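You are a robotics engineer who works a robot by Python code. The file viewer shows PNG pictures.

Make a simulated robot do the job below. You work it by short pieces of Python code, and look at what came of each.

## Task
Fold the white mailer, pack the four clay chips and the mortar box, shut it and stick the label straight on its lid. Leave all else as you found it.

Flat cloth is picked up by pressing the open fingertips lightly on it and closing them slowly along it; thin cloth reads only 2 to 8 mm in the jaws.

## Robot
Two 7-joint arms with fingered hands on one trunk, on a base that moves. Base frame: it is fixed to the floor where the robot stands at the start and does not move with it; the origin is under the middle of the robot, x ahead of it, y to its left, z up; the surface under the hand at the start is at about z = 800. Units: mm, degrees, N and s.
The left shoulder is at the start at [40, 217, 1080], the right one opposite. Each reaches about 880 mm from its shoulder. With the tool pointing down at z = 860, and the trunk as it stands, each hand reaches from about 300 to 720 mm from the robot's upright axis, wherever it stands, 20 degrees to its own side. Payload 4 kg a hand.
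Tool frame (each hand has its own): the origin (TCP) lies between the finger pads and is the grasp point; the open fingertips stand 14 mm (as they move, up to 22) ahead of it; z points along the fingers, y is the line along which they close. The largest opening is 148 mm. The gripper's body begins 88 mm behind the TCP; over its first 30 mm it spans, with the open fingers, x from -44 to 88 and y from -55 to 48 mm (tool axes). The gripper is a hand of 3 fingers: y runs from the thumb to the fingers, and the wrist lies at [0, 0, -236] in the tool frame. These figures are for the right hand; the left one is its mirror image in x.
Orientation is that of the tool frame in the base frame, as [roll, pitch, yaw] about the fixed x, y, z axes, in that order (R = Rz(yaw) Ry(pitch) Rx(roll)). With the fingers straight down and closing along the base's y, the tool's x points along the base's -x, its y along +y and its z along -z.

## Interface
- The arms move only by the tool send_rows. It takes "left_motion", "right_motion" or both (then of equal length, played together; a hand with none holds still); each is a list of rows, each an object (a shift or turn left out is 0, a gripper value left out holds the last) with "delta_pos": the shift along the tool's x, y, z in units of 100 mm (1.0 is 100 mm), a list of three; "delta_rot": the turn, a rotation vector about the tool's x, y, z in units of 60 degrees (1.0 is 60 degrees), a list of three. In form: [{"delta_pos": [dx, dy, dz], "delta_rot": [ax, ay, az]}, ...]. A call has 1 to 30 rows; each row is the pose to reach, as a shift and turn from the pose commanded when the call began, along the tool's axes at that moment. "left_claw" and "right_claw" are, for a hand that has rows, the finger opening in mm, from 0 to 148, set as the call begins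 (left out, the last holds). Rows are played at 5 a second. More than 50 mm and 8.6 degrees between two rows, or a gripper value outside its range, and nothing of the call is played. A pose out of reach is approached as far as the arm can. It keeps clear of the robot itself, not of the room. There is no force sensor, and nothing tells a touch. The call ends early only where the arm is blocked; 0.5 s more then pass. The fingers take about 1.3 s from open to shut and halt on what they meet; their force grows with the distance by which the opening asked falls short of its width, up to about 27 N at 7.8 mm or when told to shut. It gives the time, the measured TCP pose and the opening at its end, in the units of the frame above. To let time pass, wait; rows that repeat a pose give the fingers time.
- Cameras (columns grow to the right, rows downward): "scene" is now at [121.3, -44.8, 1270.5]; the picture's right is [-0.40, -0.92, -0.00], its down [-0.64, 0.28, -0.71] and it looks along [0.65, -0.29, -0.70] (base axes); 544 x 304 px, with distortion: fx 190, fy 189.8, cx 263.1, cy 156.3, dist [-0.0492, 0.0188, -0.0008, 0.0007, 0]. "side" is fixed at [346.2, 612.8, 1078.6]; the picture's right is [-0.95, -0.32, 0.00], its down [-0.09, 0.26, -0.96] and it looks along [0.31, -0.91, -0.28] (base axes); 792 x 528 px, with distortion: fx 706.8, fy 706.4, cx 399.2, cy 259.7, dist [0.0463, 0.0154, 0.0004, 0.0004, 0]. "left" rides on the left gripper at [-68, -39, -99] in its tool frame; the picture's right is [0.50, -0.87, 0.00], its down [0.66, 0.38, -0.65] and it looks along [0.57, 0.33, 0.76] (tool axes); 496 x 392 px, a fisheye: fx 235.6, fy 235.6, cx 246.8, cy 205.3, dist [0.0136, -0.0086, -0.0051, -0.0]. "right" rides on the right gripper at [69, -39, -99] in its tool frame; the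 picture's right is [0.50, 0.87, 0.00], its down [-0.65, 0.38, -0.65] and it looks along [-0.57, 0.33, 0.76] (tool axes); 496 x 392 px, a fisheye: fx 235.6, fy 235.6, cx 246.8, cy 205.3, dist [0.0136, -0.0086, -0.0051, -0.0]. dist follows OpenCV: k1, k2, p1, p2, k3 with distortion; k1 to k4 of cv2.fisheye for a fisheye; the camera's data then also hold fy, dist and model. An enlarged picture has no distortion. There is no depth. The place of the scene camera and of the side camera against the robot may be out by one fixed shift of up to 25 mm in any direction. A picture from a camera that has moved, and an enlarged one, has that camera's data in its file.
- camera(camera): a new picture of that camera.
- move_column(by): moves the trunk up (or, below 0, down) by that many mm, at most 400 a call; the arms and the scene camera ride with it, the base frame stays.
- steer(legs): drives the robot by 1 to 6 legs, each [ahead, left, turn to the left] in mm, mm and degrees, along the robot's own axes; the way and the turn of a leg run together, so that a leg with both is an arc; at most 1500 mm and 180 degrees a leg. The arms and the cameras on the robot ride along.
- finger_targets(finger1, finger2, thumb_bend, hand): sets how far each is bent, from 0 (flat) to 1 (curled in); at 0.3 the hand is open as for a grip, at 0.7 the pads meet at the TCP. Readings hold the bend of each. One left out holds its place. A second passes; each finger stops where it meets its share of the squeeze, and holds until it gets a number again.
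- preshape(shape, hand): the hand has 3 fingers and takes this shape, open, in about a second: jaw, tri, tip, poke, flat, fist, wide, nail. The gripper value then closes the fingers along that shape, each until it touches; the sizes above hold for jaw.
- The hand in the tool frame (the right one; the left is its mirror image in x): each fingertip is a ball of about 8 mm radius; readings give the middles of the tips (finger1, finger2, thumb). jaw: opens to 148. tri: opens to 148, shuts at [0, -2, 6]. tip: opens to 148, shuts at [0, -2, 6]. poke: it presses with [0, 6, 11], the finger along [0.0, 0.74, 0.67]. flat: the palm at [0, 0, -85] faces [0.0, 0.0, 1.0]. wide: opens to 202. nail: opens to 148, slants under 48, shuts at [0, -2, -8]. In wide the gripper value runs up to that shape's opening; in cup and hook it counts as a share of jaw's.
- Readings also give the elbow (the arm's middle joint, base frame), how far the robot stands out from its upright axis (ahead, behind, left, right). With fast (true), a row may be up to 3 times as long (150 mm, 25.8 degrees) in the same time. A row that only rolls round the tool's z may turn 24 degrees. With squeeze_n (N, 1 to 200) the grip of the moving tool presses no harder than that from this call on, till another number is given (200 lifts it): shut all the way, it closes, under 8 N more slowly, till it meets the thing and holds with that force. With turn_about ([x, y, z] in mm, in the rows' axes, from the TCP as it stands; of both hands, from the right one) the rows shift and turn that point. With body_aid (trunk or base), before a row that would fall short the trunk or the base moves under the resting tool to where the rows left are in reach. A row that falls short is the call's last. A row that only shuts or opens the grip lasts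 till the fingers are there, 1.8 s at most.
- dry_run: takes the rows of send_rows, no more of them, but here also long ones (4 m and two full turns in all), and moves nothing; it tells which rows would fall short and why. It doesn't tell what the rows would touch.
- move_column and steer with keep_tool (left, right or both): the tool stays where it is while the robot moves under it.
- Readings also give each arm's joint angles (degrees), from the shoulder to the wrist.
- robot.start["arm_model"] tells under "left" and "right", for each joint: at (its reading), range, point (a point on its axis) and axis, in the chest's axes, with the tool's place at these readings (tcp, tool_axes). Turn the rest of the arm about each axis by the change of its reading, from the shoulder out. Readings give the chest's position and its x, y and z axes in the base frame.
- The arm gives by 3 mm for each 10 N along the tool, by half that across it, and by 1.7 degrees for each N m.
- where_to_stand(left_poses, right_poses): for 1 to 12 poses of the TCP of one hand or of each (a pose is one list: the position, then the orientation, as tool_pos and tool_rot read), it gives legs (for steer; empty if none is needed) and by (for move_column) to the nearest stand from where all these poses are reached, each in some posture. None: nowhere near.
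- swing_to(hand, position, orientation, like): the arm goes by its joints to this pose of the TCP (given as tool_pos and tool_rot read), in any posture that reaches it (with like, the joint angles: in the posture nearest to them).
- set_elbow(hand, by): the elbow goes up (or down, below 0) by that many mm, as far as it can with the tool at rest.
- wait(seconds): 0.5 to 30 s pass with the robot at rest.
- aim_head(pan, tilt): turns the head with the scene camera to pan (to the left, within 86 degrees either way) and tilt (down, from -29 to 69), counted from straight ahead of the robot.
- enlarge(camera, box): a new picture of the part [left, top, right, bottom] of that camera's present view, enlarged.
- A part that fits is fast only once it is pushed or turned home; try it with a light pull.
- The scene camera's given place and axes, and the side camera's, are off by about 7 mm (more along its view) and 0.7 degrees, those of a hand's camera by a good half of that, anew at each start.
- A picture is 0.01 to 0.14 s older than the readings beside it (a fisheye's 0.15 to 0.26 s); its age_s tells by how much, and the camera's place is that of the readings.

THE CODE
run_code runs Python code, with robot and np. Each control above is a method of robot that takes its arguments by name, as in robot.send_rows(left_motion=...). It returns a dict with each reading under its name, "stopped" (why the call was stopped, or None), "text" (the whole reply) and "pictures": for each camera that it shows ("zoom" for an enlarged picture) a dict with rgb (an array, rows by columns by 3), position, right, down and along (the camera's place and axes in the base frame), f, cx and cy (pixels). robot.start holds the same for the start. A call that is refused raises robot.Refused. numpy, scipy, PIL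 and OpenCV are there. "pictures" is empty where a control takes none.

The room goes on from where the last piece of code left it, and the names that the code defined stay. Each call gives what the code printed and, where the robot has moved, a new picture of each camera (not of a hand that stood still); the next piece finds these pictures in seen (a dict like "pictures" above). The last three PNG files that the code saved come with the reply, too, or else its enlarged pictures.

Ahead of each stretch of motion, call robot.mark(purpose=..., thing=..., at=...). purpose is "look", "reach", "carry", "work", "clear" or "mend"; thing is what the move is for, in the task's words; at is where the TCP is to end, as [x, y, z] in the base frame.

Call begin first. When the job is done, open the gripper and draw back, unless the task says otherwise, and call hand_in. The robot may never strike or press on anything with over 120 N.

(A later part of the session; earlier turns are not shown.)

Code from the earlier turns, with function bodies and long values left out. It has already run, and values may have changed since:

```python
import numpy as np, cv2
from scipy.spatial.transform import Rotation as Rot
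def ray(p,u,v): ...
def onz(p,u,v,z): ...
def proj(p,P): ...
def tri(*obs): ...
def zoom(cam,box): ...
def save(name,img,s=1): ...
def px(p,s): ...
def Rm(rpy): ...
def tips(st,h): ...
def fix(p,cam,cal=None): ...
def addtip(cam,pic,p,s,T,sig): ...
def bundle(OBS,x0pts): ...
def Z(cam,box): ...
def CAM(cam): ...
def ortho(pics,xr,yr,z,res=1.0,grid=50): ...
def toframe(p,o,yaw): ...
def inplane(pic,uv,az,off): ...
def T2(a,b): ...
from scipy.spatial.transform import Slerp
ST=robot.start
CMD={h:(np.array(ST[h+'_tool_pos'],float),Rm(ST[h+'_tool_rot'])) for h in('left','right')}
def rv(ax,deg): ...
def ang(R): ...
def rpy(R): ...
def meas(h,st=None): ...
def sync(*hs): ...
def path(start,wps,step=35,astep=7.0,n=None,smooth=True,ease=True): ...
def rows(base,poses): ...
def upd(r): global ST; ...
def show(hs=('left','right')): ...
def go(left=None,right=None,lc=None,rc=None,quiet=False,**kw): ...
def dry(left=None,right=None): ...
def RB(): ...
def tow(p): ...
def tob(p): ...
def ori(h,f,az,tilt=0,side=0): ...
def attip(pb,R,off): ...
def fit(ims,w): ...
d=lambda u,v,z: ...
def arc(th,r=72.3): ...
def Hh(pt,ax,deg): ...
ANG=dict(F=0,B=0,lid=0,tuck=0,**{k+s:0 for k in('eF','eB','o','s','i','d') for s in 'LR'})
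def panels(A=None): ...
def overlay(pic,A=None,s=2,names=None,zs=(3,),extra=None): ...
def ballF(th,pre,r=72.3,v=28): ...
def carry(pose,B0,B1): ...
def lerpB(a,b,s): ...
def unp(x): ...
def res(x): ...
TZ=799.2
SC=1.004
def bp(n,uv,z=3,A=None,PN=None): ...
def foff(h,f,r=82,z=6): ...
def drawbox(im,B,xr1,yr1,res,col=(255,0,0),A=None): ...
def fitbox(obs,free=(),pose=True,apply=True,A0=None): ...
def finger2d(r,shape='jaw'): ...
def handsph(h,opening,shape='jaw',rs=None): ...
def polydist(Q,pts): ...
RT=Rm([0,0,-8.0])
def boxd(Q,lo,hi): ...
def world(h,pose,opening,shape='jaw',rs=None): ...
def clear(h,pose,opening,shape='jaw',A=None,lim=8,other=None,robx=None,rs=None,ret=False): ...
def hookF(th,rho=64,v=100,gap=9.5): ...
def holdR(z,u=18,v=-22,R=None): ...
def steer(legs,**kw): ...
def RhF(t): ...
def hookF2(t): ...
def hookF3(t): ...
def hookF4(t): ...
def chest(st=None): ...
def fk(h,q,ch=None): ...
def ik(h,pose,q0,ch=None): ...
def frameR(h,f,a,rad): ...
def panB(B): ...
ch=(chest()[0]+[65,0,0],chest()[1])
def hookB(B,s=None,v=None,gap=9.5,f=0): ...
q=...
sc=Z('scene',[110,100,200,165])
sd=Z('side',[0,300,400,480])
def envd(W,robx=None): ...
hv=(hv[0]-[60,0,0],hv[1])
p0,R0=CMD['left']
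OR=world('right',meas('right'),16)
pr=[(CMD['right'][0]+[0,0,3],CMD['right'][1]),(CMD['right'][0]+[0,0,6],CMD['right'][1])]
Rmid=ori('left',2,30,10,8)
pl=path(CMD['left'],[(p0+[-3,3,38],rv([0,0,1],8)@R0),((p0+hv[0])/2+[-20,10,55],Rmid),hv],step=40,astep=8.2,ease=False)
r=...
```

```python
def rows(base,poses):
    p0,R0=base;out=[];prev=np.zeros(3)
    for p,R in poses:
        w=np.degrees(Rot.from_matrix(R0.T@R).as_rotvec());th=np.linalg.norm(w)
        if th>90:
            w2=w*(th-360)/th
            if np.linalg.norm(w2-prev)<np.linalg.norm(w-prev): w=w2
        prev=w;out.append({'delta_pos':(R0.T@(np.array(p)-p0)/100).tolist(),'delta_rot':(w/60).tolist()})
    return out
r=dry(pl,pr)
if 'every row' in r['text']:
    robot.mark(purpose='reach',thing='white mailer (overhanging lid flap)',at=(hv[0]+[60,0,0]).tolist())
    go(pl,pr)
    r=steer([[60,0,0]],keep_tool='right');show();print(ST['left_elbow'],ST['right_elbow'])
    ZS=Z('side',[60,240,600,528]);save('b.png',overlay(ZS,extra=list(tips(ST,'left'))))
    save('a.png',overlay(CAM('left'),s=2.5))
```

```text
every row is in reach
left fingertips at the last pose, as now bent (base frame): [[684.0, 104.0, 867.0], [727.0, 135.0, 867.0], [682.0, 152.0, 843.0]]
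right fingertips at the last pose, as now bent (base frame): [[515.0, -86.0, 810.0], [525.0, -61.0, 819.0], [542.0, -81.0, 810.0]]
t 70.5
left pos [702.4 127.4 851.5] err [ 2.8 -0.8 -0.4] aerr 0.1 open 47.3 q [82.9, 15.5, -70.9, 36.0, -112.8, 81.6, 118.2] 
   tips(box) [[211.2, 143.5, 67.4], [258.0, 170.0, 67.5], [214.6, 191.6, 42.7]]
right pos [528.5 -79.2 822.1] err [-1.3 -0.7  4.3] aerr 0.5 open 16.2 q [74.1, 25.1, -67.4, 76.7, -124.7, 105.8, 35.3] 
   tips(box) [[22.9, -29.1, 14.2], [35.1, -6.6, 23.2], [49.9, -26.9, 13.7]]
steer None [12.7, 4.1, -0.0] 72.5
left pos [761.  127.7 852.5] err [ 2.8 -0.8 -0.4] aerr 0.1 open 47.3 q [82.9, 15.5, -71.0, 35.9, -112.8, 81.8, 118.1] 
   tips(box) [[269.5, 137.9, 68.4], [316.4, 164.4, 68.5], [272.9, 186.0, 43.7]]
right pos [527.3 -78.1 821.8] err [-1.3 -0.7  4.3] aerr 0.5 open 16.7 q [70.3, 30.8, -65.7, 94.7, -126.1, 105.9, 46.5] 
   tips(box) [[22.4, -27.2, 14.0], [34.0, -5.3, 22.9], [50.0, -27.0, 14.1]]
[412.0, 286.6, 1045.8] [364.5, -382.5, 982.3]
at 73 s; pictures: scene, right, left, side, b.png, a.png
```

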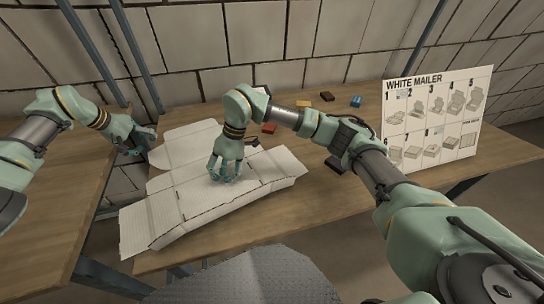

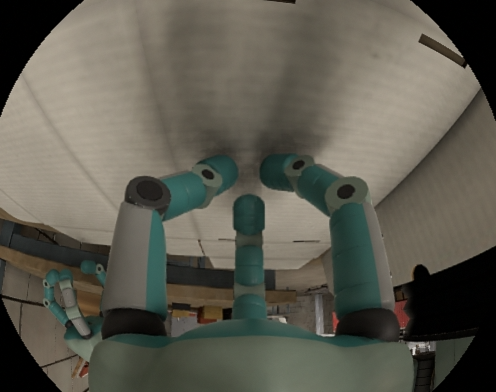

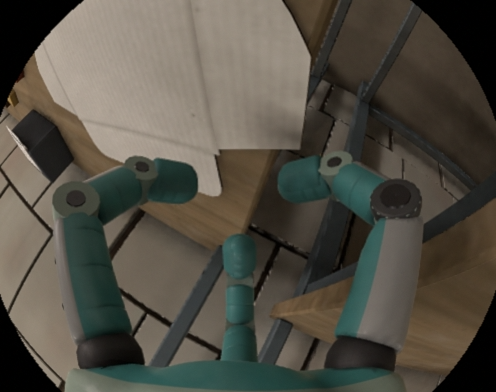

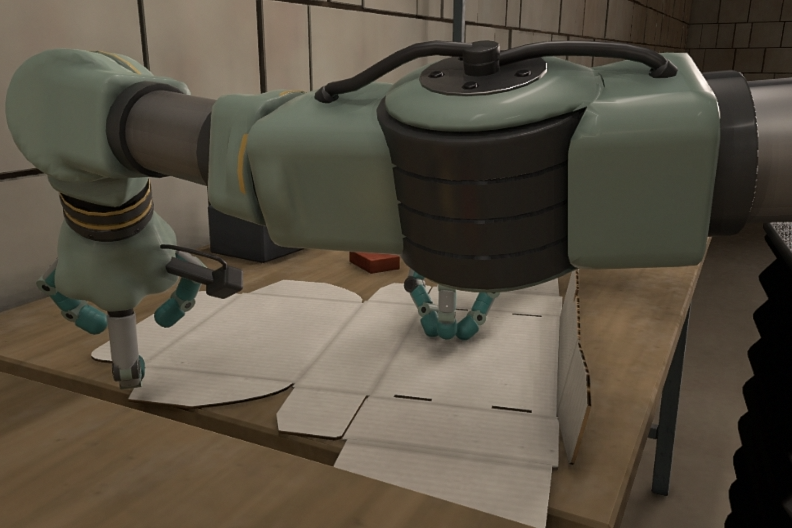

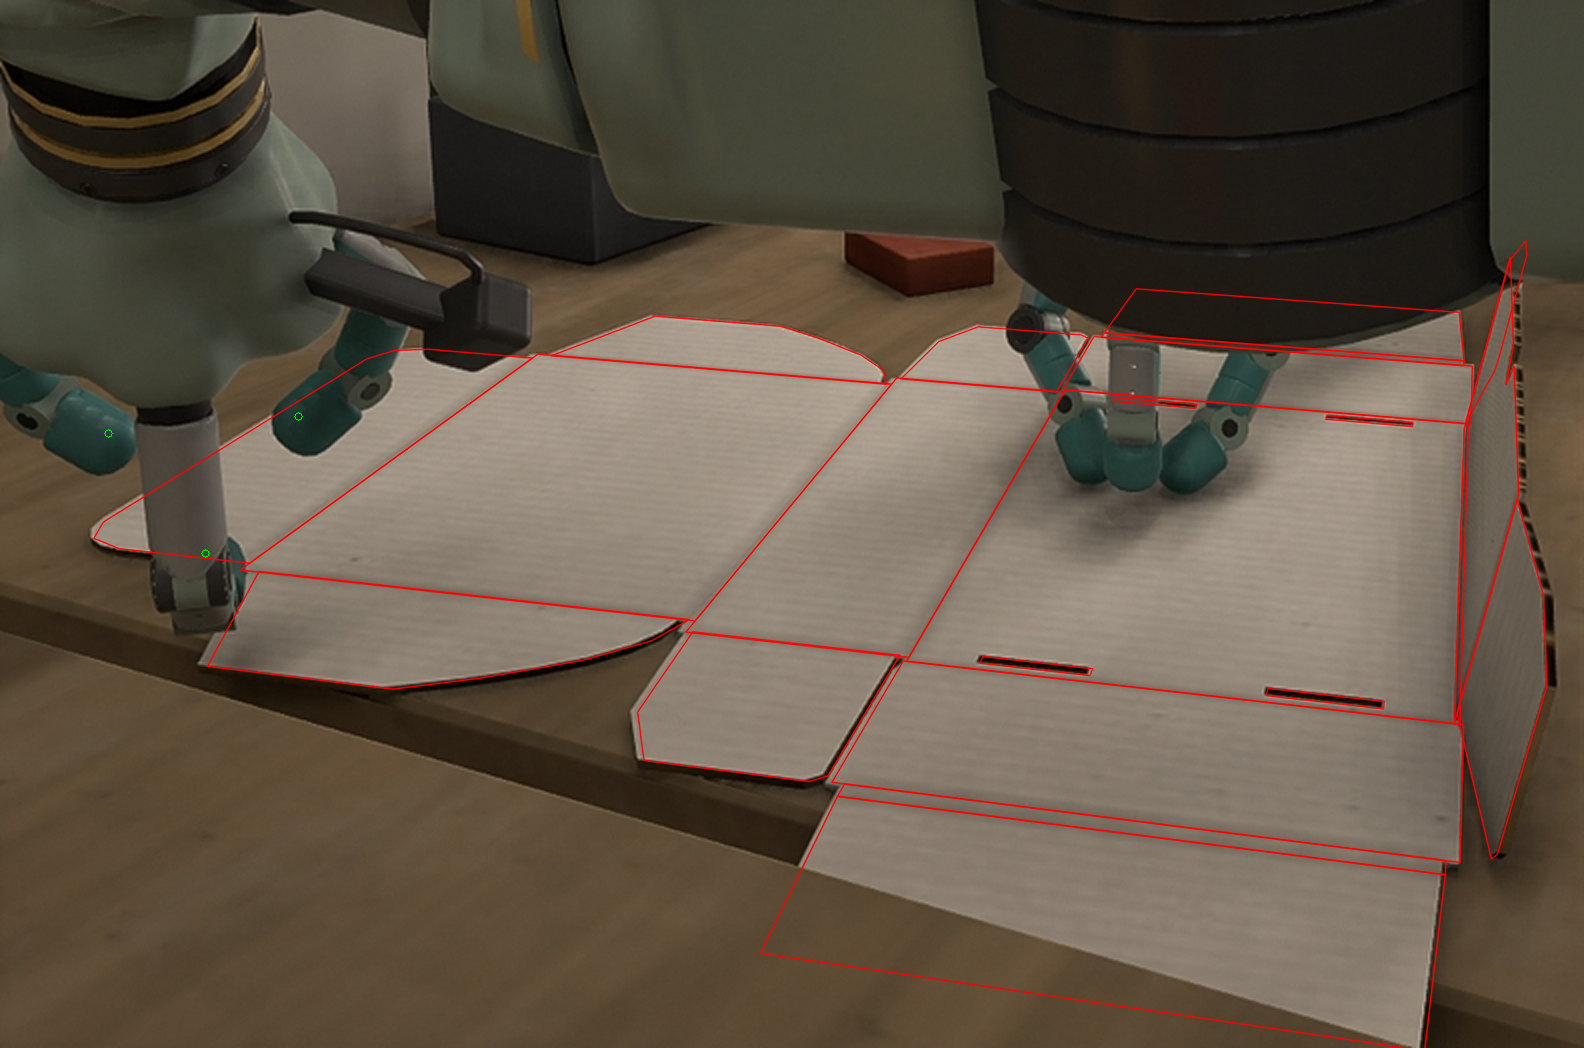

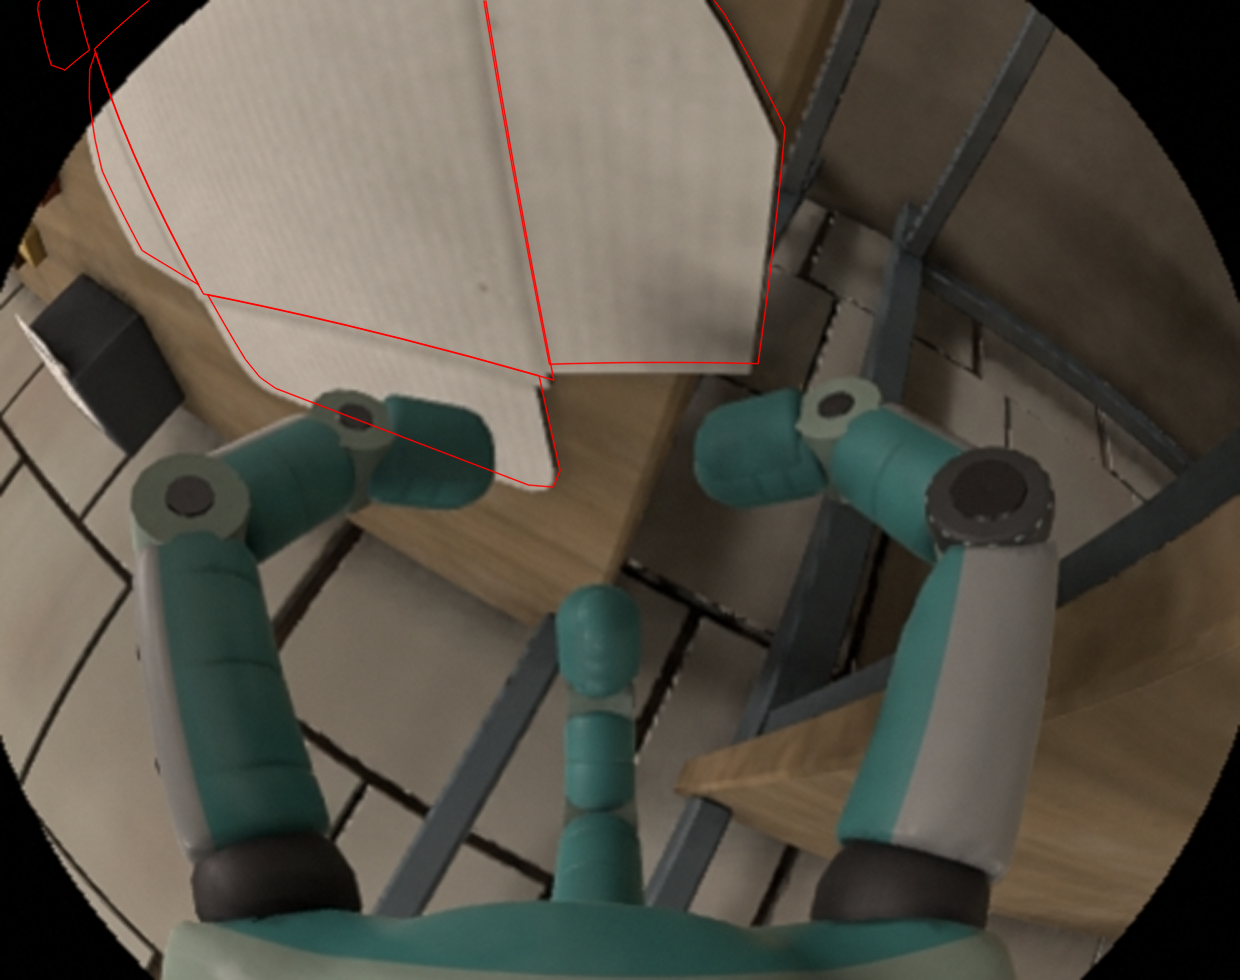

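```python
sync('left')
def hB(B,**k):
    s=np.interp(B,[0,10,45,140],[191,188,178,160]);v=np.interp(B,[0,2.5,6,25,60],[174.5,173,167,162,157])
    return hookB(B,s=k.get('s',s),v=k.get('v',v),gap=k.get('gap',9.5),f=2)
pl=path(CMD['left'],[hB(0,v=188,gap=0),hB(0,v=184),hB(0)],step=12)
pr=[(CMD['right'][0]-[0,0,2],CMD['right'][1]),(CMD['right'][0]-[0,0,4],CMD['right'][1])]
pl2=[hB(B) for B in (1.5,4,7,11,16,21,26,31,36,41,45)]
OR=world('right',meas('right'),16)
print(clear('left',hB(0),47,'nail',lim=12));dry(pl+pl2,pr)
robot.mark(purpose='reach',thing='white mailer (overhanging lid flap)',at=pl[-1][0].tolist())
go(pl,pr)
robot.mark(purpose='work',thing='white mailer (fold the back wall up)',at=pl2[-1][0].tolist())
go(pl2);show(['right']);print(ST['left_elbow'],ST['left_fingertips'])
ZT=Z('scene',[100,70,330,270]);save('a.png',overlay(ZT,{'B':45},s=2.5))
ZS=Z('side',[60,150,600,510]);save('b.png',overlay(ZS,{'B':45}))
```

```text
table:tip2=2 table:f2_2=6.2 lid:f0_2=8.7 lid:tip0=9 dL:tip2=0.2 dL:f2_2=1.6
every row is in reach
left fingertips at the last pose, as now bent (base frame): [[638.0, 92.0, 922.0], [676.0, 83.0, 959.0], [685.0, 118.0, 919.0]]
right fingertips at the last pose, as now bent (base frame): [[515.0, -86.0, 808.0], [524.0, -62.0, 817.0], [543.0, -82.0, 808.0]]
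t 74.3
left pos [761.  115.7 799.8] err [-0.8 -0.1 -0.6] aerr 0.1 open 47.3 q [78.6, 12.7, -70.3, 31.8, -112.2, 76.6, 116.9] 
   tips(box) [[268.3, 125.9, 15.7], [315.2, 152.5, 15.8], [271.0, 174.6, -8.7]]
right pos [528.  -78.7 821.8] err [-0.6 -1.3  8.3] aerr 0.7 open 15.5 q [70.3, 30.8, -65.8, 94.4, -126.2, 105.7, 46.3] 
   tips(box) [[22.8, -28.1, 14.1], [34.6, -6.0, 22.9], [50.0, -26.6, 14.1]]
t 77.0
left pos [669.4  94.7 928. ] err [-2.   1.5 -1.4] aerr 0.6 open 47.3 q [72.6, 37.3, -61.7, 83.0, -101.1, 64.0, 78.5] 
   tips(box) [[162.2, 139.4, 122.1], [198.9, 125.5, 159.0], [212.3, 160.4, 119.4]]
right pos [528.7 -79.1 821.1] err [ 0.1 -1.7  7.6] aerr 0.7 open 15.7 q [70.3, 30.8, -65.8, 94.4, -126.1, 105.7, 46.3] 
   tips(box) [[22.2, -29.1, 13.6], [35.3, -6.5, 22.2], [50.0, -27.0, 13.4]]
[351.2, 417.5, 1002.1] [[-27.0, 15.9, -8.1], [26.9, 16.3, -7.9], [0.1, -31.2, -7.7]]
at 77 s; pictures: scene, left, side, a.png, b.png
```

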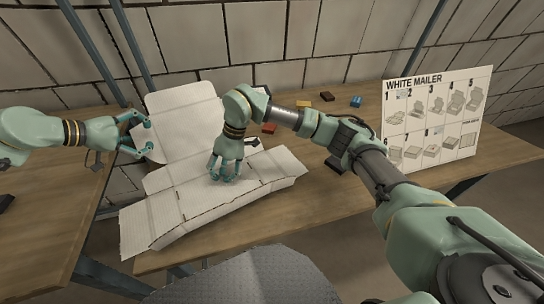

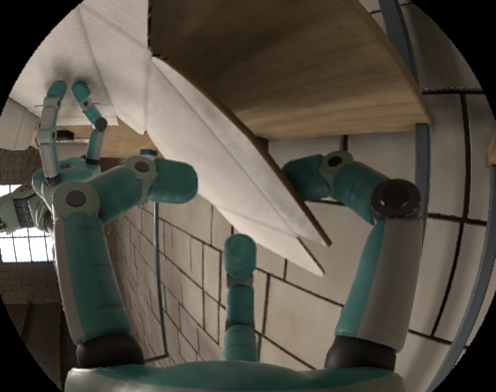

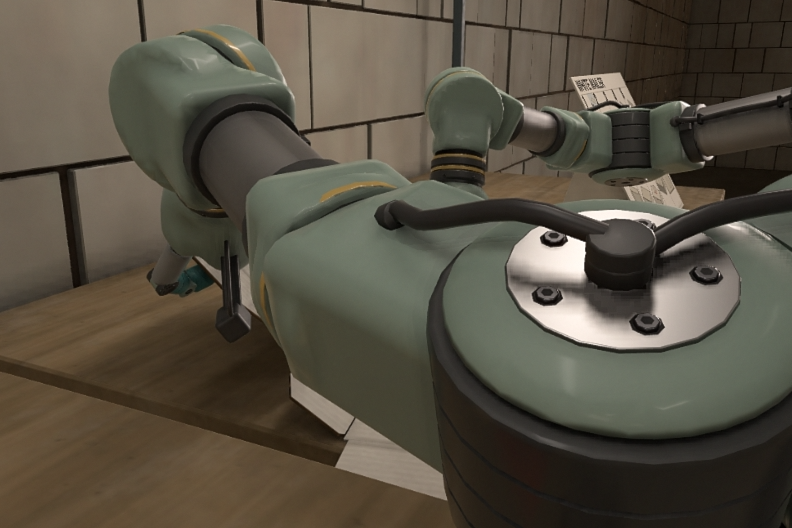

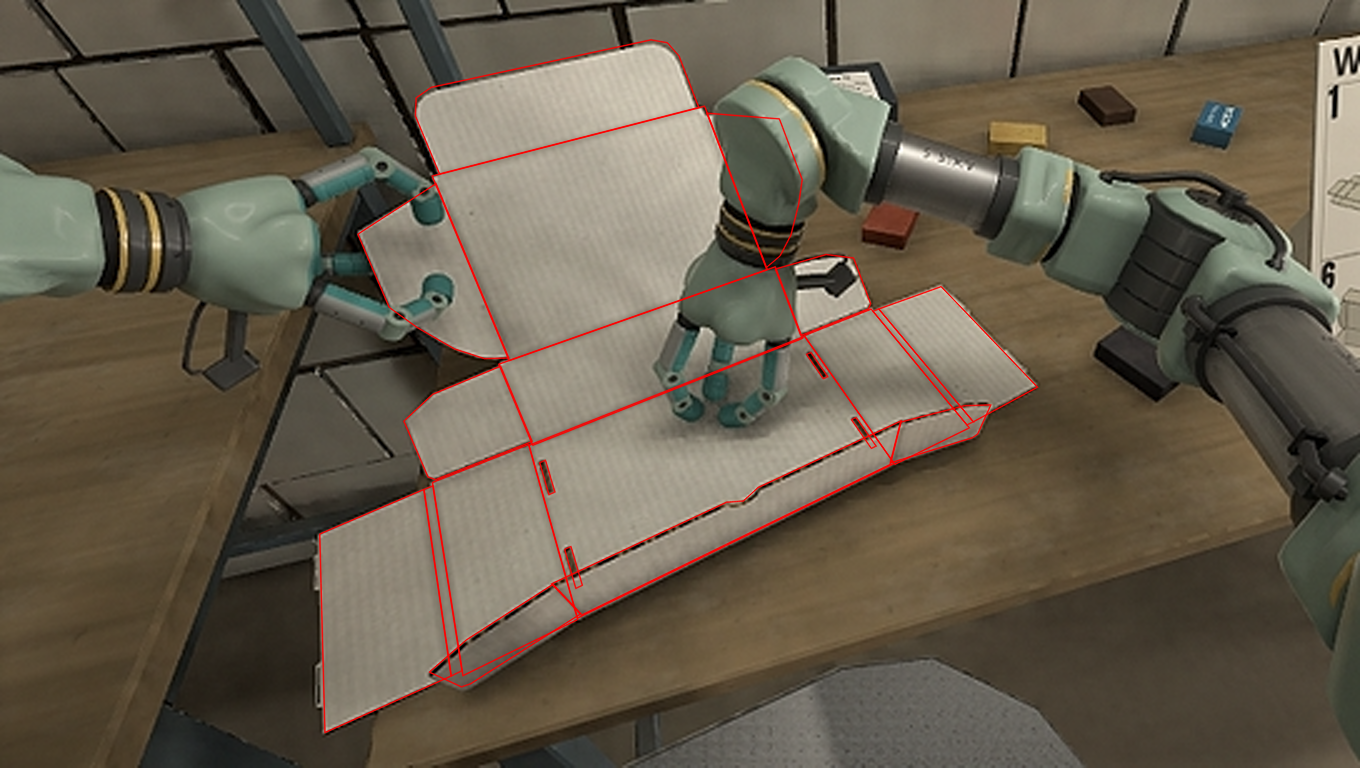

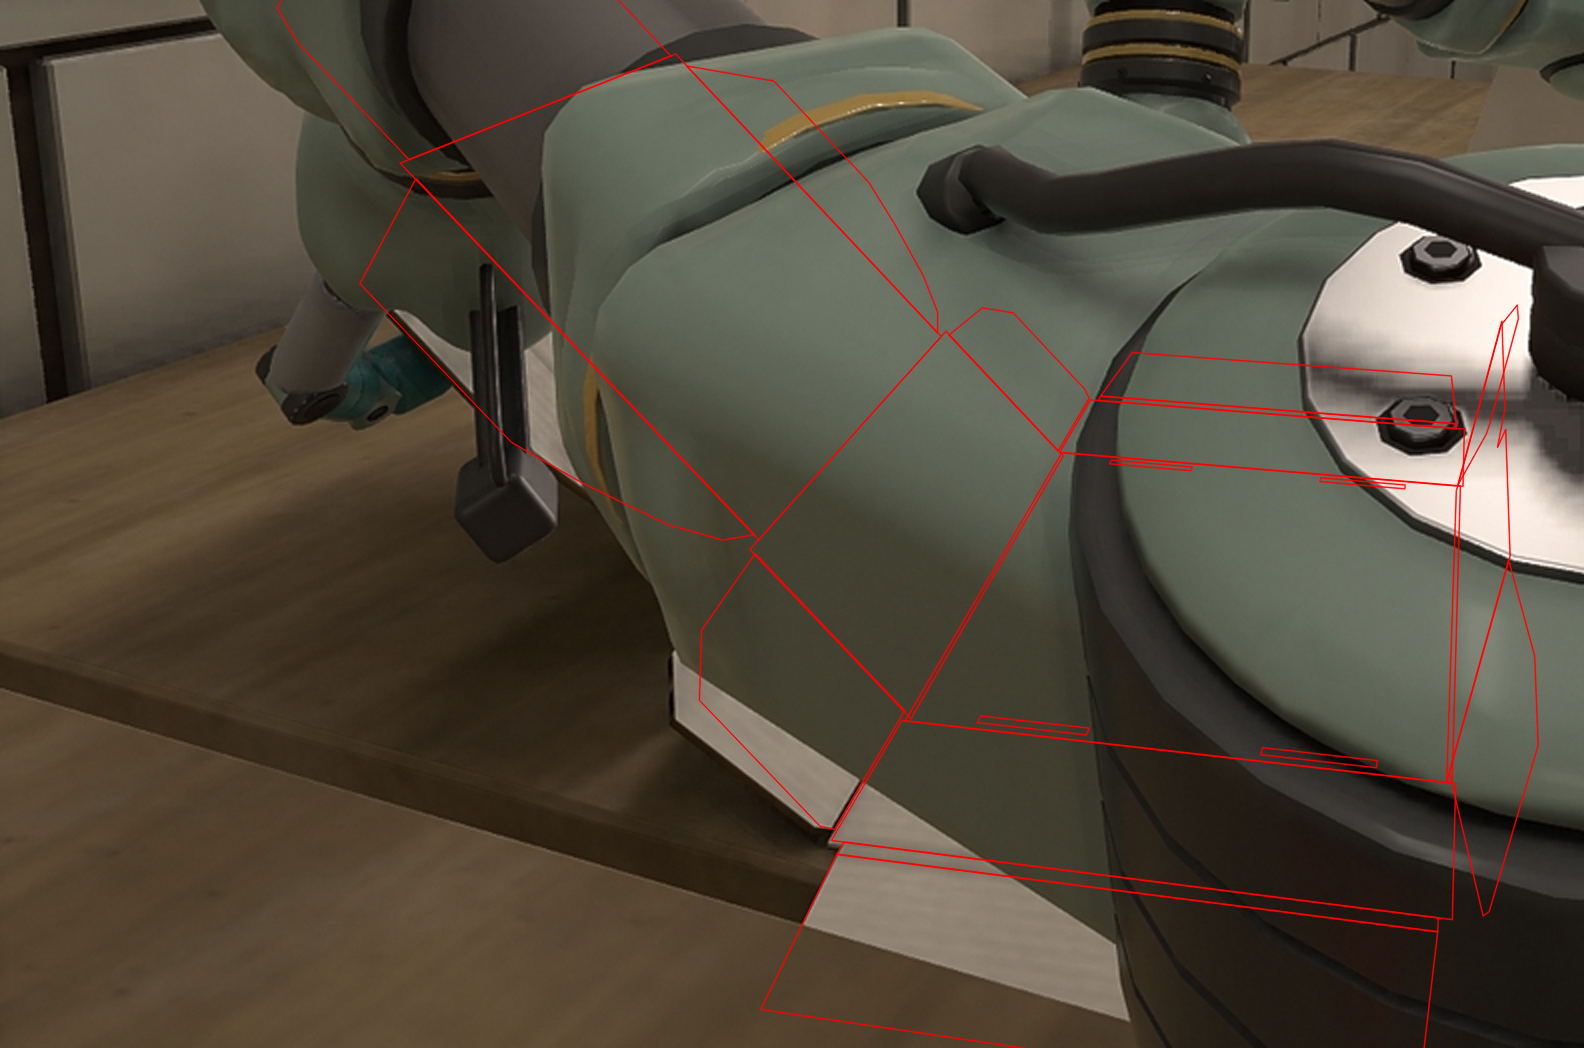

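```python
LC=CAM('left')
fitbox([(ZS,2,(676,718),'eBL',(135,198),3),(ZS,2,(675,655),'eBL',(147,173),3),(LC,1,(330,243),'dL',(281,177),1.5),(LC,1,(323,274),'tuck',(371.5,103),1.5),(LC,1,(155,58),'dL',(154,113.5),1.5),(ZT,2.5,(362,235),'dL',(281,177),3),(ZT,2.5,(435,178),'lid',(309.5,114),3),(ZT,2.5,(702,109),'lid',(309.5,-114),3),(ZT,2.5,(423,99),'tuck',(371.5,103),3),(ZT,2.5,(675,52),'tuck',(371.5,-103),3)],free=['B','lid','dL'],pose=False,A0={'B':40,'lid':5})
save('a.png',overlay(LC,s=2.5))
```

```text
fit [490.4 -60. ] yaw 5.78 {'B': np.float64(34.9), 'lid': np.float64(10.8), 'dL': np.float64(11.6)} res mm [1.  0.4 0.5 3.9 1.  2.5 2.2 2.2 5.6 9.4]
at 77 s; pictures: a.png
```

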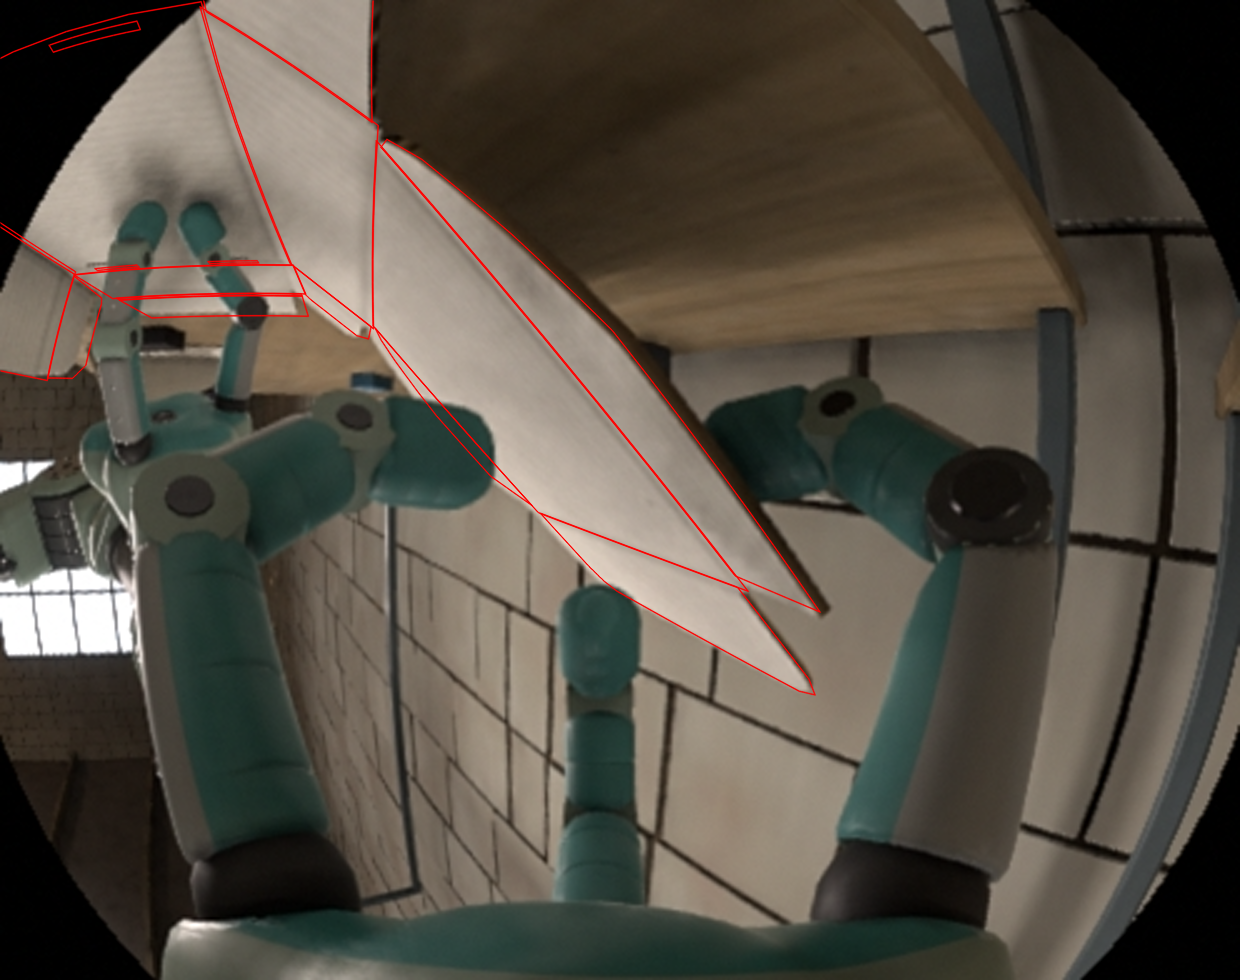

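```python
def hB2(B,s,v,lid=11,dL=11,gap=9.5):
    A={'B':B,'lid':lid,'dL':dL};PN=panels(A)
    X=bp('dL',(81+s,v),1.5-gap,PN=PN);Be=B+lid
    es,ev,n=panB(Be)
    tau=np.radians(np.interp(Be,[0,30,60,90,120,150],[31,42,62,85,105,118]));phi=np.radians(np.interp(Be,[0,30,60,90,120,150],[120,92,60,50,52,57]))
    e=np.cos(phi)*es+np.sin(phi)*ev;a=np.cos(tau)*n+np.sin(tau)*e;rad=np.cos(tau)*e-np.sin(tau)*n
    return attip(X,frameR('left',2,a,rad),foff('left',2,31.3,-8.1))
T,_=panels()['dL'];print('thumb on flap',(tob(tips(ST,'left')[2])/SC-T[:3,3])@T[:3,:3])
for B in(55,60,65,70):print(B,clear('right',meas('right'),16,A={'B':B,'lid':12},lim=12))
RhF_=ori('right',1,90,-25)
H2=holdR(16,u=5,v=-250,R=RhF_);OR2=world('right',H2,16)
q=ST['left_joint angles']
for B in(35,50,65,80,95,110,125,140):
    s=np.interp(B,[30,140],[172,118]);v=np.interp(s,[118,140,172],[143,156,161])
    ps=hB2(B,s,v);q,e=ik('left',ps,q);A={'B':B,'lid':11,'dL':11}
    print(B,q.round(),round(e,1),fk('left',q)[2][3],clear('left',ps,47,'nail',A,other=OR2,lim=10),'|',clear('right',H2,16,A=A,lim=15))
print(ik('right',H2,ST['right_joint angles']))
print(clear('right',H2,16,A={'B':140,'lid':15},lim=40))
PN=panels({'B':140,'lid':15});print(bp('lid',(309.5,0),PN=PN),bp('tuck',(377,0),PN=PN),tow(bp('tuck',(377,108),PN=PN)),bp('F',(-153.3,50),PN=PN))
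```

```text
thumb on flap [257.4 159.2  -6. ]
55 table:tip0=5.2 table:tip2=5.5 base:tip0=2.1 base:tip2=2.5
60 table:tip0=5.2 table:tip2=5.5 base:tip0=2.1 base:tip2=2.5
65 table:tip0=5.2 table:tip2=5.5 base:tip0=2.1 base:tip2=2.5 B:f2_1=11.4
70 table:tip0=5.2 table:tip2=5.5 base:tip0=2.1 base:tip2=2.5 B:f2_1=7.6 B:f2_0=11.7
35 [  72.   37.  -62.   82. -100.   64.   76.] 0.0 [349.6 417.8 995.9] dL:tip2=0.2 dL:f2_2=4.8 | table:tip0=4.6 table:tip2=4.6 iR:tip0=1.6 iR:tip2=1.6
50 [ 74.  40. -63.  88. -97.  70.  56.] 0.0 [ 342.7  433.9 1013.5] dL:tip2=0.2 dL:f2_2=5.4 | table:tip0=4.6 table:tip2=4.6 iR:tip0=1.6 iR:tip2=1.6
65 [ 73.  44. -62.  96. -95.  70.  45.] 0.0 [ 326.3  454.1 1012.6] dL:tip2=0.2 dL:f2_2=6.1 | table:tip0=4.6 table:tip2=4.6 iR:tip0=1.6 iR:tip2=1.6
80 [ 73.  47. -64. 104. -96.  71.  38.] 0.0 [ 313.8  468.9 1016.6] dL:tip2=0.2 dL:f2_2=6.4 | table:tip0=4.6 table:tip2=4.6 iR:tip0=1.6 iR:tip2=1.6
95 [ 70.  51. -63. 112. -96.  67.  31.] 0.0 [ 294.1  485.4 1007.2] dL:tip2=0.2 dL:f2_2=6.5 | table:tip0=4.6 table:tip2=4.6 iR:tip0=1.6 iR:tip2=1.6
110 [  68.   53.  -65.  118. -100.   64.   24.] 0.0 [ 281.7  494.4 1000.9] dL:tip2=0.1 dL:f2_2=6.4 | table:tip0=4.6 table:tip2=4.6 iR:tip0=1.6 iR:tip2=1.6
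125 [  64.   55.  -67.  125. -108.   58.   20.] 0.0 [266.7 502.6 989.1] dL:tip2=0.1 dL:f2_2=6.2 | table:tip0=4.6 table:tip2=4.6 iR:tip0=1.6 iR:tip2=1.6
140 [  60.   56.  -70.  129. -120.   54.   18.] 0.0 [256.6 505.4 976.1] eFL:f1_1=-6.1 eFL:f1_2=-1.5 oL:f0_2=8.8 sL:f0_2=8.8 dL:f1_0=-0.1 dL:tip2=0.1 | table:tip0=4.6 table:tip2=4.6 iR:tip0=1.6 iR:tip2=1.6
(array([  67.1,   55.8,  -62.3,   85.1, -113.9,  107.2,   16.6]), np.float64(0.018257154041043562))
table:tip0=4.6 table:tip2=4.6 eBR:f1_2=35.5 eBR:f1_1=37.2 oR:tip1=33.6 oR:f1_2=34.5 sR:tip1=28.1 sR:f1_2=29.7 iR:tip0=1.6 iR:tip2=1.6
[-117.2    0.   112.8] [-178.7    0.   141.4] [301.7  29.9 940.6] [-92.3  50.2  73.3]
at 77 s; pictures: none, as the robot has not moved
```

```python
def hB3(B,s,v,tau,phi,roll=0,lid=11,dL=11,gap=9.5):
    PN=panels({'B':B,'lid':lid,'dL':dL});X=bp('dL',(81+s,v),1.5-gap,PN=PN);es,ev,n=panB(B+lid)
    tau,phi=np.radians([tau,phi]);e=np.cos(phi)*es+np.sin(phi)*ev;a=np.cos(tau)*n+np.sin(tau)*e;rad=rv(a,roll)@(np.cos(tau)*e-np.sin(tau)*n)
    return attip(X,frameR('left',2,a,rad),foff('left',2,31.3,-8.1))
best=[]
A={'B':141,'lid':11,'dL':9}
for s,v in((105,136),(118,143),(135,150)):
  for tau in(100,110,120,130):
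    for phi in(55,70,85):
      for roll in(-20,0,20):
        ps=hB3(141,s,v,tau,phi,roll,dL=9);o=[x for x in clear('left',ps,47,'nail',A,lim=30,ret=True) if not(x[0] in('dL','lid') and x[1] in('tip2','f2_2'))]
        m=min(o,key=lambda x:x[2]);best.append((m[2],s,v,tau,phi,roll,m))
for b in sorted(best,reverse=True)[:8]: print(b)
```

```text
(11.0, 105, 136, 130, 55, -20, ('eFL', 'f1_1', 11.0))
(8.1, 118, 143, 130, 70, -20, ('eBL', 'f0_1', 8.1))
(7.5, 118, 143, 120, 70, -20, ('eFL', 'f1_1', 7.5))
(6.6, 135, 150, 130, 85, -20, ('eBL', 'f0_1', 6.6))
(6.5, 135, 150, 120, 85, -20, ('eFL', 'f1_2', 6.5))
(5.3, 105, 136, 120, 55, -20, ('eFL', 'f1_1', 5.3))
(5.0, 118, 143, 130, 85, 0, ('oL', 'f0_2', 5.0))
(4.0, 118, 143, 130, 70, 0, ('eFL', 'f1_1', 4.0))
at 77 s; pictures: none, as the robot has not moved
```

```python
pl=[hB2(B,np.interp(B,[35,69],[175,165]),np.interp(B,[35,69],[159,157])) for B in (39,45,51,57,62,66,69,69)]
robot.mark(purpose='work',thing='white mailer (fold the back wall up)',at=pl[-1][0].tolist())
go(pl);LC0=CAM('left');ZT0=Z('scene',[100,50,330,270]);save('a.png',overlay(LC0,{'B':69,'lid':11,'dL':11},s=2.5))
pl=[hB2(B,np.interp(B,[22,69],[180,165]),np.interp(B,[22,69],[161,157]),lid=np.interp(B,[22,69],[0,11]),dL=np.interp(B,[22,69],[0,11])) for B in (65,59,53,47,41,35,30,26,24)]
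robot.mark(purpose='clear',thing='white mailer (back wall)',at=pl[-1][0].tolist())
go(pl);LC=CAM('left');save('b.png',overlay(LC,{'B':26,'lid':0,'dL':0},s=2.5));print(ST['left_elbow'])
ZS=Z('side',[60,150,600,510]);save('c.png',overlay(ZS,{'B':26,'lid':0,'dL':0},s=1.5))
```

```text
t 79.0
left pos [567.1  95.2 955. ] err [-2.4 -0.3 -1.3] aerr 0.2 open 47.4 q [74.8, 45.4, -62.4, 98.9, -94.6, 71.6, 44.0] 
   tips(box) [[71.7, 166.5, 140.1], [78.8, 134.0, 182.6], [122.1, 157.7, 158.5]]
Traceback (most recent call last):
  File "code55", line 7, in <module>
    go(pl);LC=CAM('left');save('b.png',overlay(LC,{'B':26,'lid':0,'dL':0},s=2.5));print(ST['left_elbow'])
    ~~^^^^
  File "code12", line 47, in go
    r=upd(robot.send_rows(**a))
          ~~~~~~~~~~~~~~~^^^^^
Refused: row 4 steps farther than a row can; nothing moved
at 79 s; pictures: scene, left, side, a.png
```

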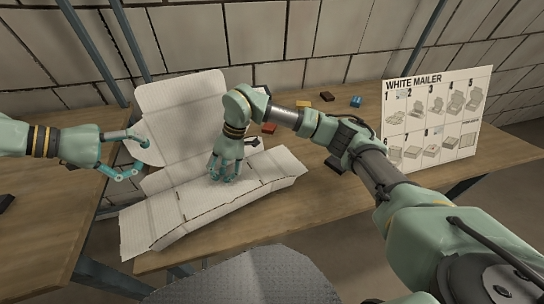

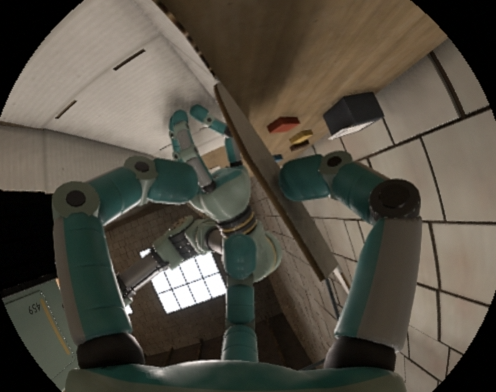

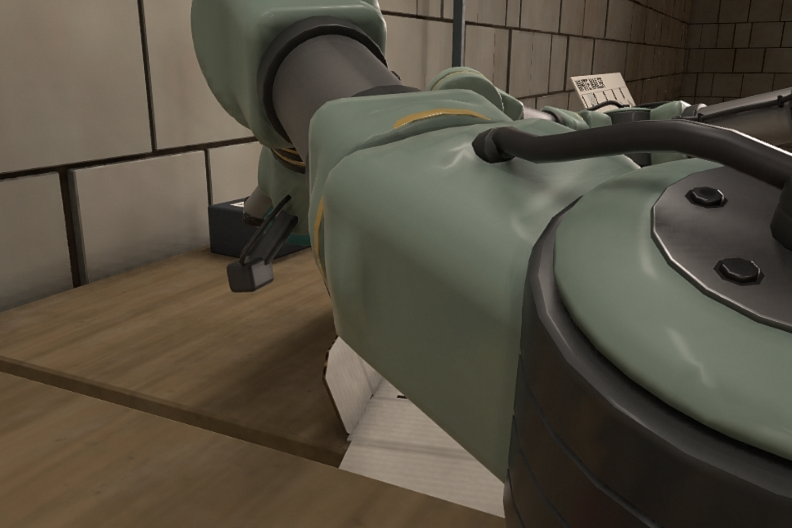

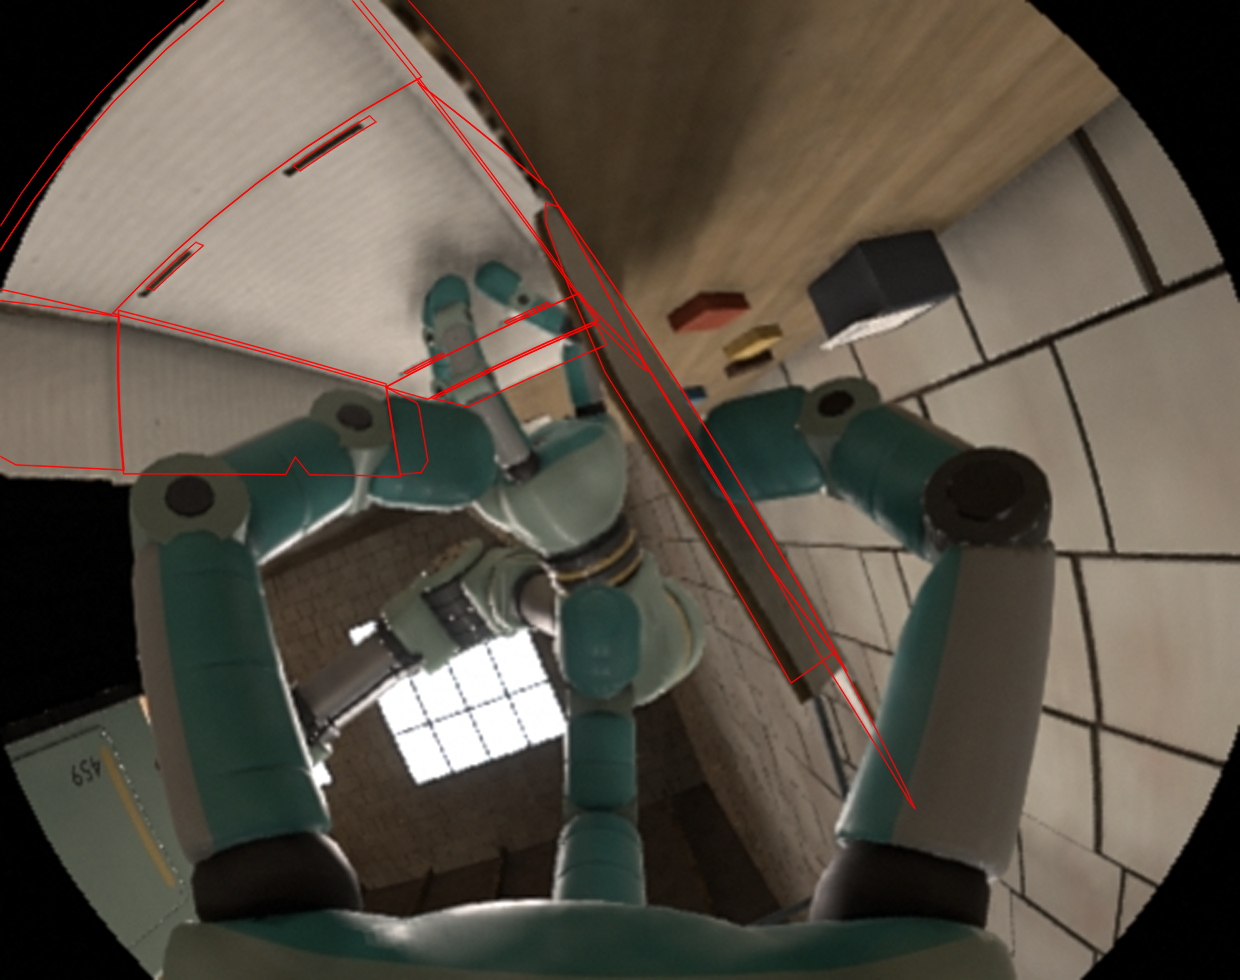

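```python
def dens(start,poses,dp=45,da=8.2):
    out=[];prev=start
    for ps in poses:
        k=int(np.ceil(max(np.linalg.norm(ps[0]-prev[0])/dp,ang(prev[1].T@ps[1])/da,1e-6)));sl=Slerp([0,1],Rot.from_matrix([prev[1],ps[1]]))
        out+=[(prev[0]+(ps[0]-prev[0])*j/k,sl(j/k).as_matrix()) for j in range(1,k+1)];prev=ps
    return out
def backpose(B): return hB2(B,np.interp(B,[22,69],[180,165]),np.interp(B,[22,69],[161,157]),lid=np.interp(B,[22,69],[0,11]),dL=np.interp(B,[22,69],[0,11]))
pl=path(CMD['left'],[backpose(B) for B in (60,50,40,32,26)],step=35,astep=8,ease=False)
robot.mark(purpose='clear',thing='white mailer (back wall)',at=pl[-1][0].tolist())
go(pl);LC=CAM('left');save('b.png',overlay(LC,{'B':28,'lid':0,'dL':0},s=2.5));print(len(pl),ST['left_elbow'])
ZS=Z('side',[60,150,600,510]);save('c.png',overlay(ZS,{'B':28,'lid':0,'dL':0},s=1.5))
```

```text
t 81.4
left pos [715.   94.3 885.9] err [-2.2 -1.9 -1.1] aerr 0.5 open 47.5 q [72.9, 31.6, -64.4, 74.8, -111.8, 62.7, 108.2] 
   tips(box) [[208.1, 121.8, 89.3], [255.8, 126.1, 114.0], [243.6, 160.2, 73.4]]
9 [367.4, 385.3, 996.1]
at 81 s; pictures: scene, left, side, b.png, c.png
```

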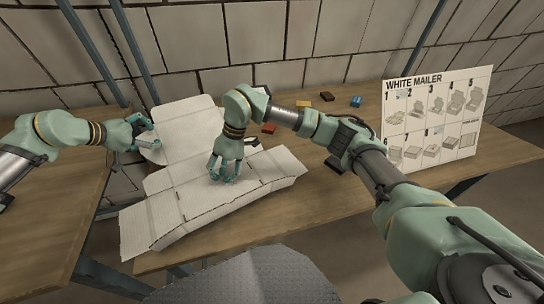

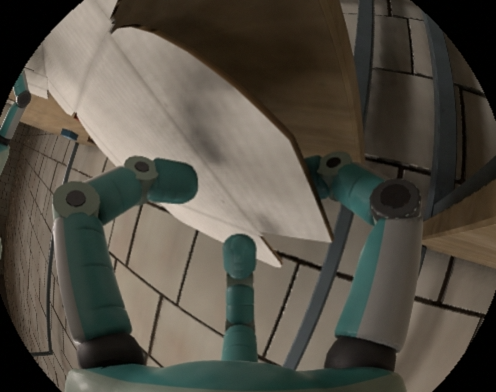

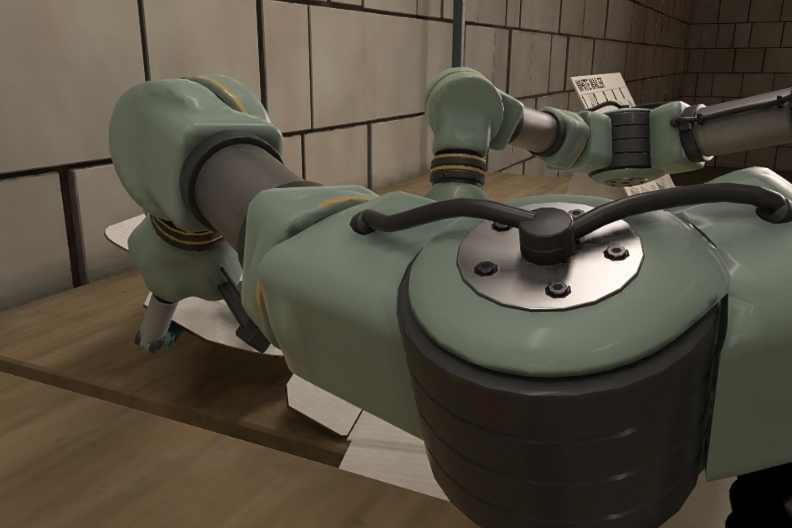

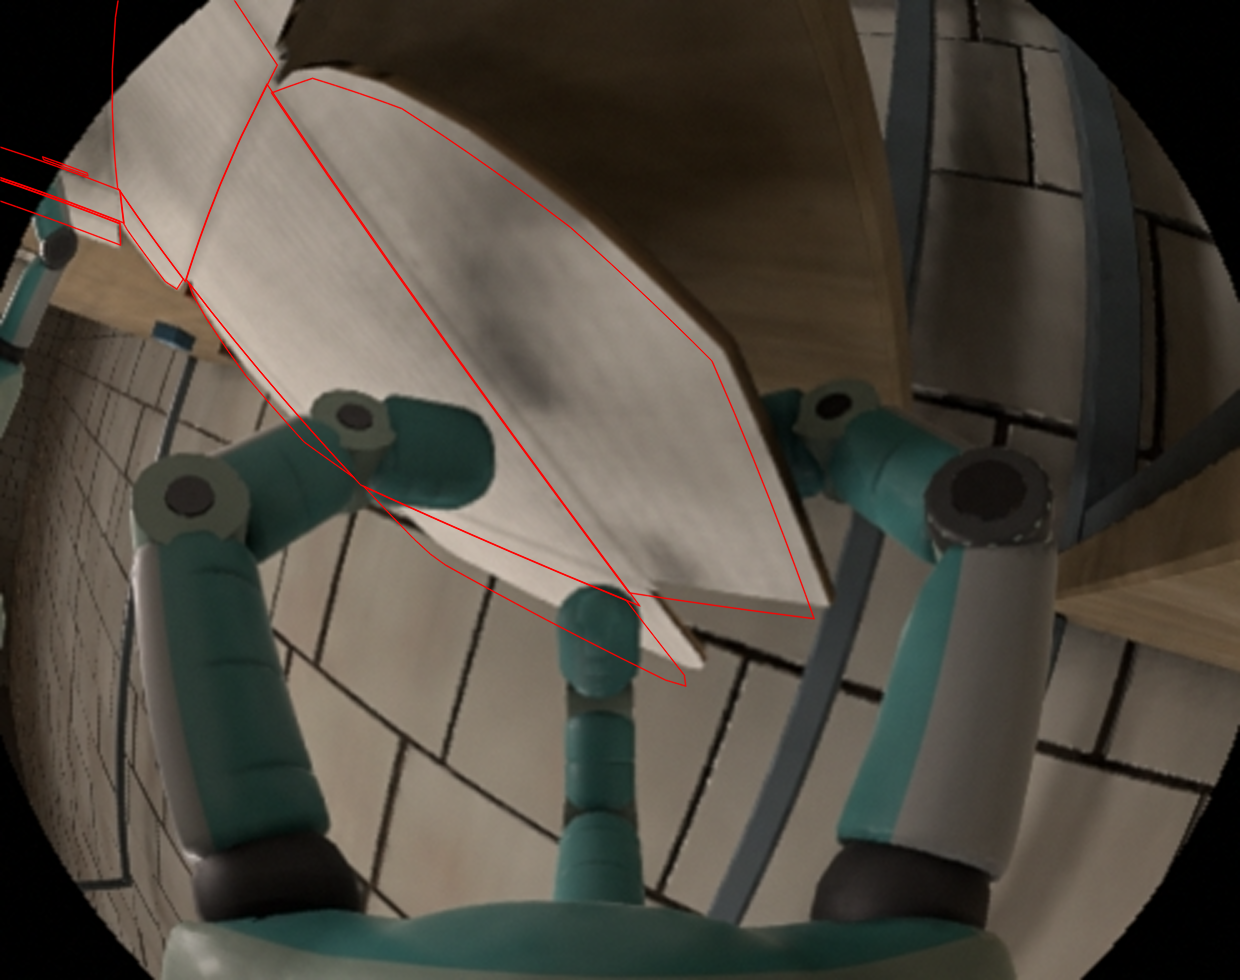

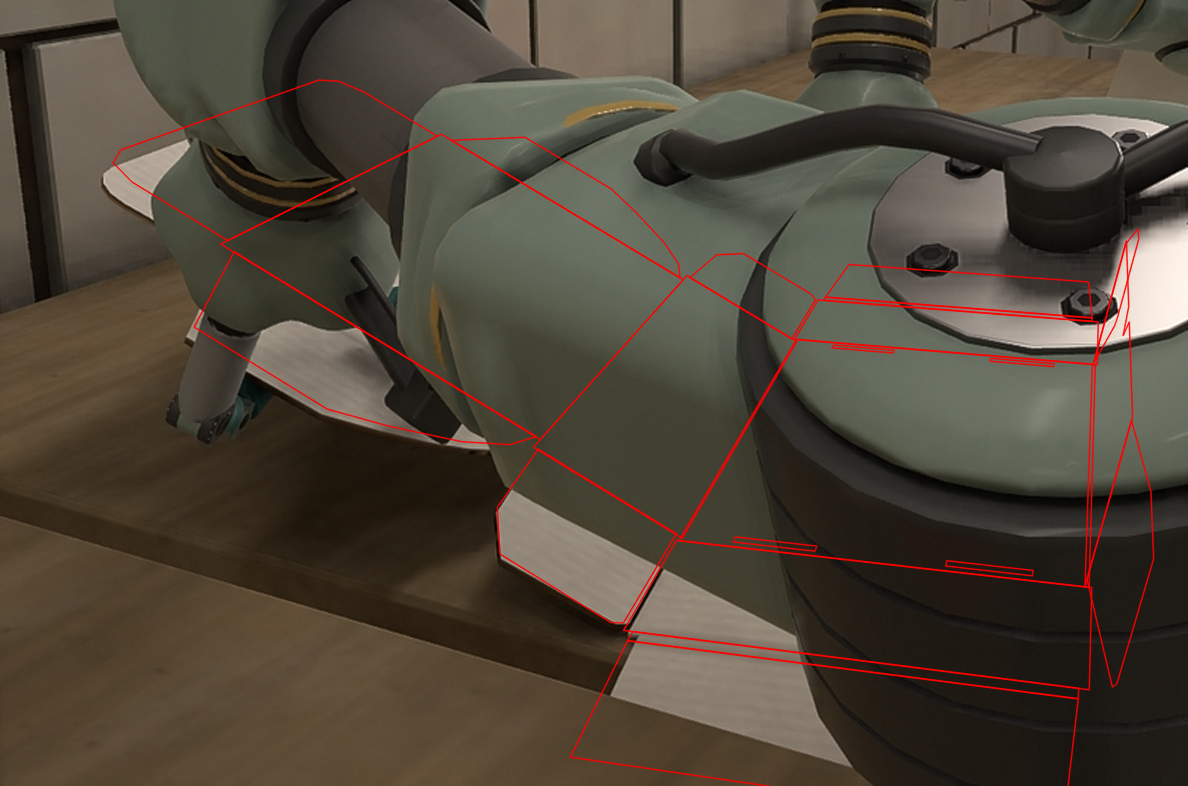

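```python
ANG.update(B=28,lid=-2,dL=0)
R2=ori('right',2,270,-3)
def hold2(z): return (tow([3,-266,z+6]),R2)
p0,R0=CMD['right']
pr=path(CMD['right'],[(p0+[0,-3,28],R0),(tow([16,-150,62]),ori('right',2,290,8)),hold2(30),hold2(4)],step=32,astep=8)
for i,ps in enumerate(pr): print(i,clear('right',ps,min(140,16+25*(i+1)),lim=12))
print(clear('right',hold2(12),140,A={'B':100,'lid':11},lim=25));print(clear('right',hold2(12),140,A={'B':140,'lid':11},lim=25))
r=dry(right=pr)
```

```text
0 base:tip0=11.2 base:tip2=11.2
1 
2 
3 
4 
5 
6 
7 
8 
9 
10 
11 
12 
13 iR:tip0=9.2 iR:tip1=9.2
14 table:tip0=-6 table:tip1=-6 iR:tip0=-9 iR:tip1=-9
table:tip0=2 table:tip1=2 eBR:f1_2=18.8 eBR:f1_1=19.4 oR:tip0=21.1 oR:tip1=21.1 sR:tip0=15 sR:tip1=15 iR:tip0=-1.1 iR:tip1=-1.1
table:tip0=2 table:tip1=2 eBR:f1_2=18.4 eBR:tip1=19 oR:tip0=21.1 oR:tip1=21.1 sR:tip0=15 sR:tip1=15 iR:tip0=-1.1 iR:tip1=-1.1
every row is in reach
right fingertips at the last pose, as now bent (base frame): [[505.0, -319.0, 807.0], [533.0, -317.0, 807.0], [521.0, -342.0, 808.0]]
at 81 s; pictures: scene, side
```

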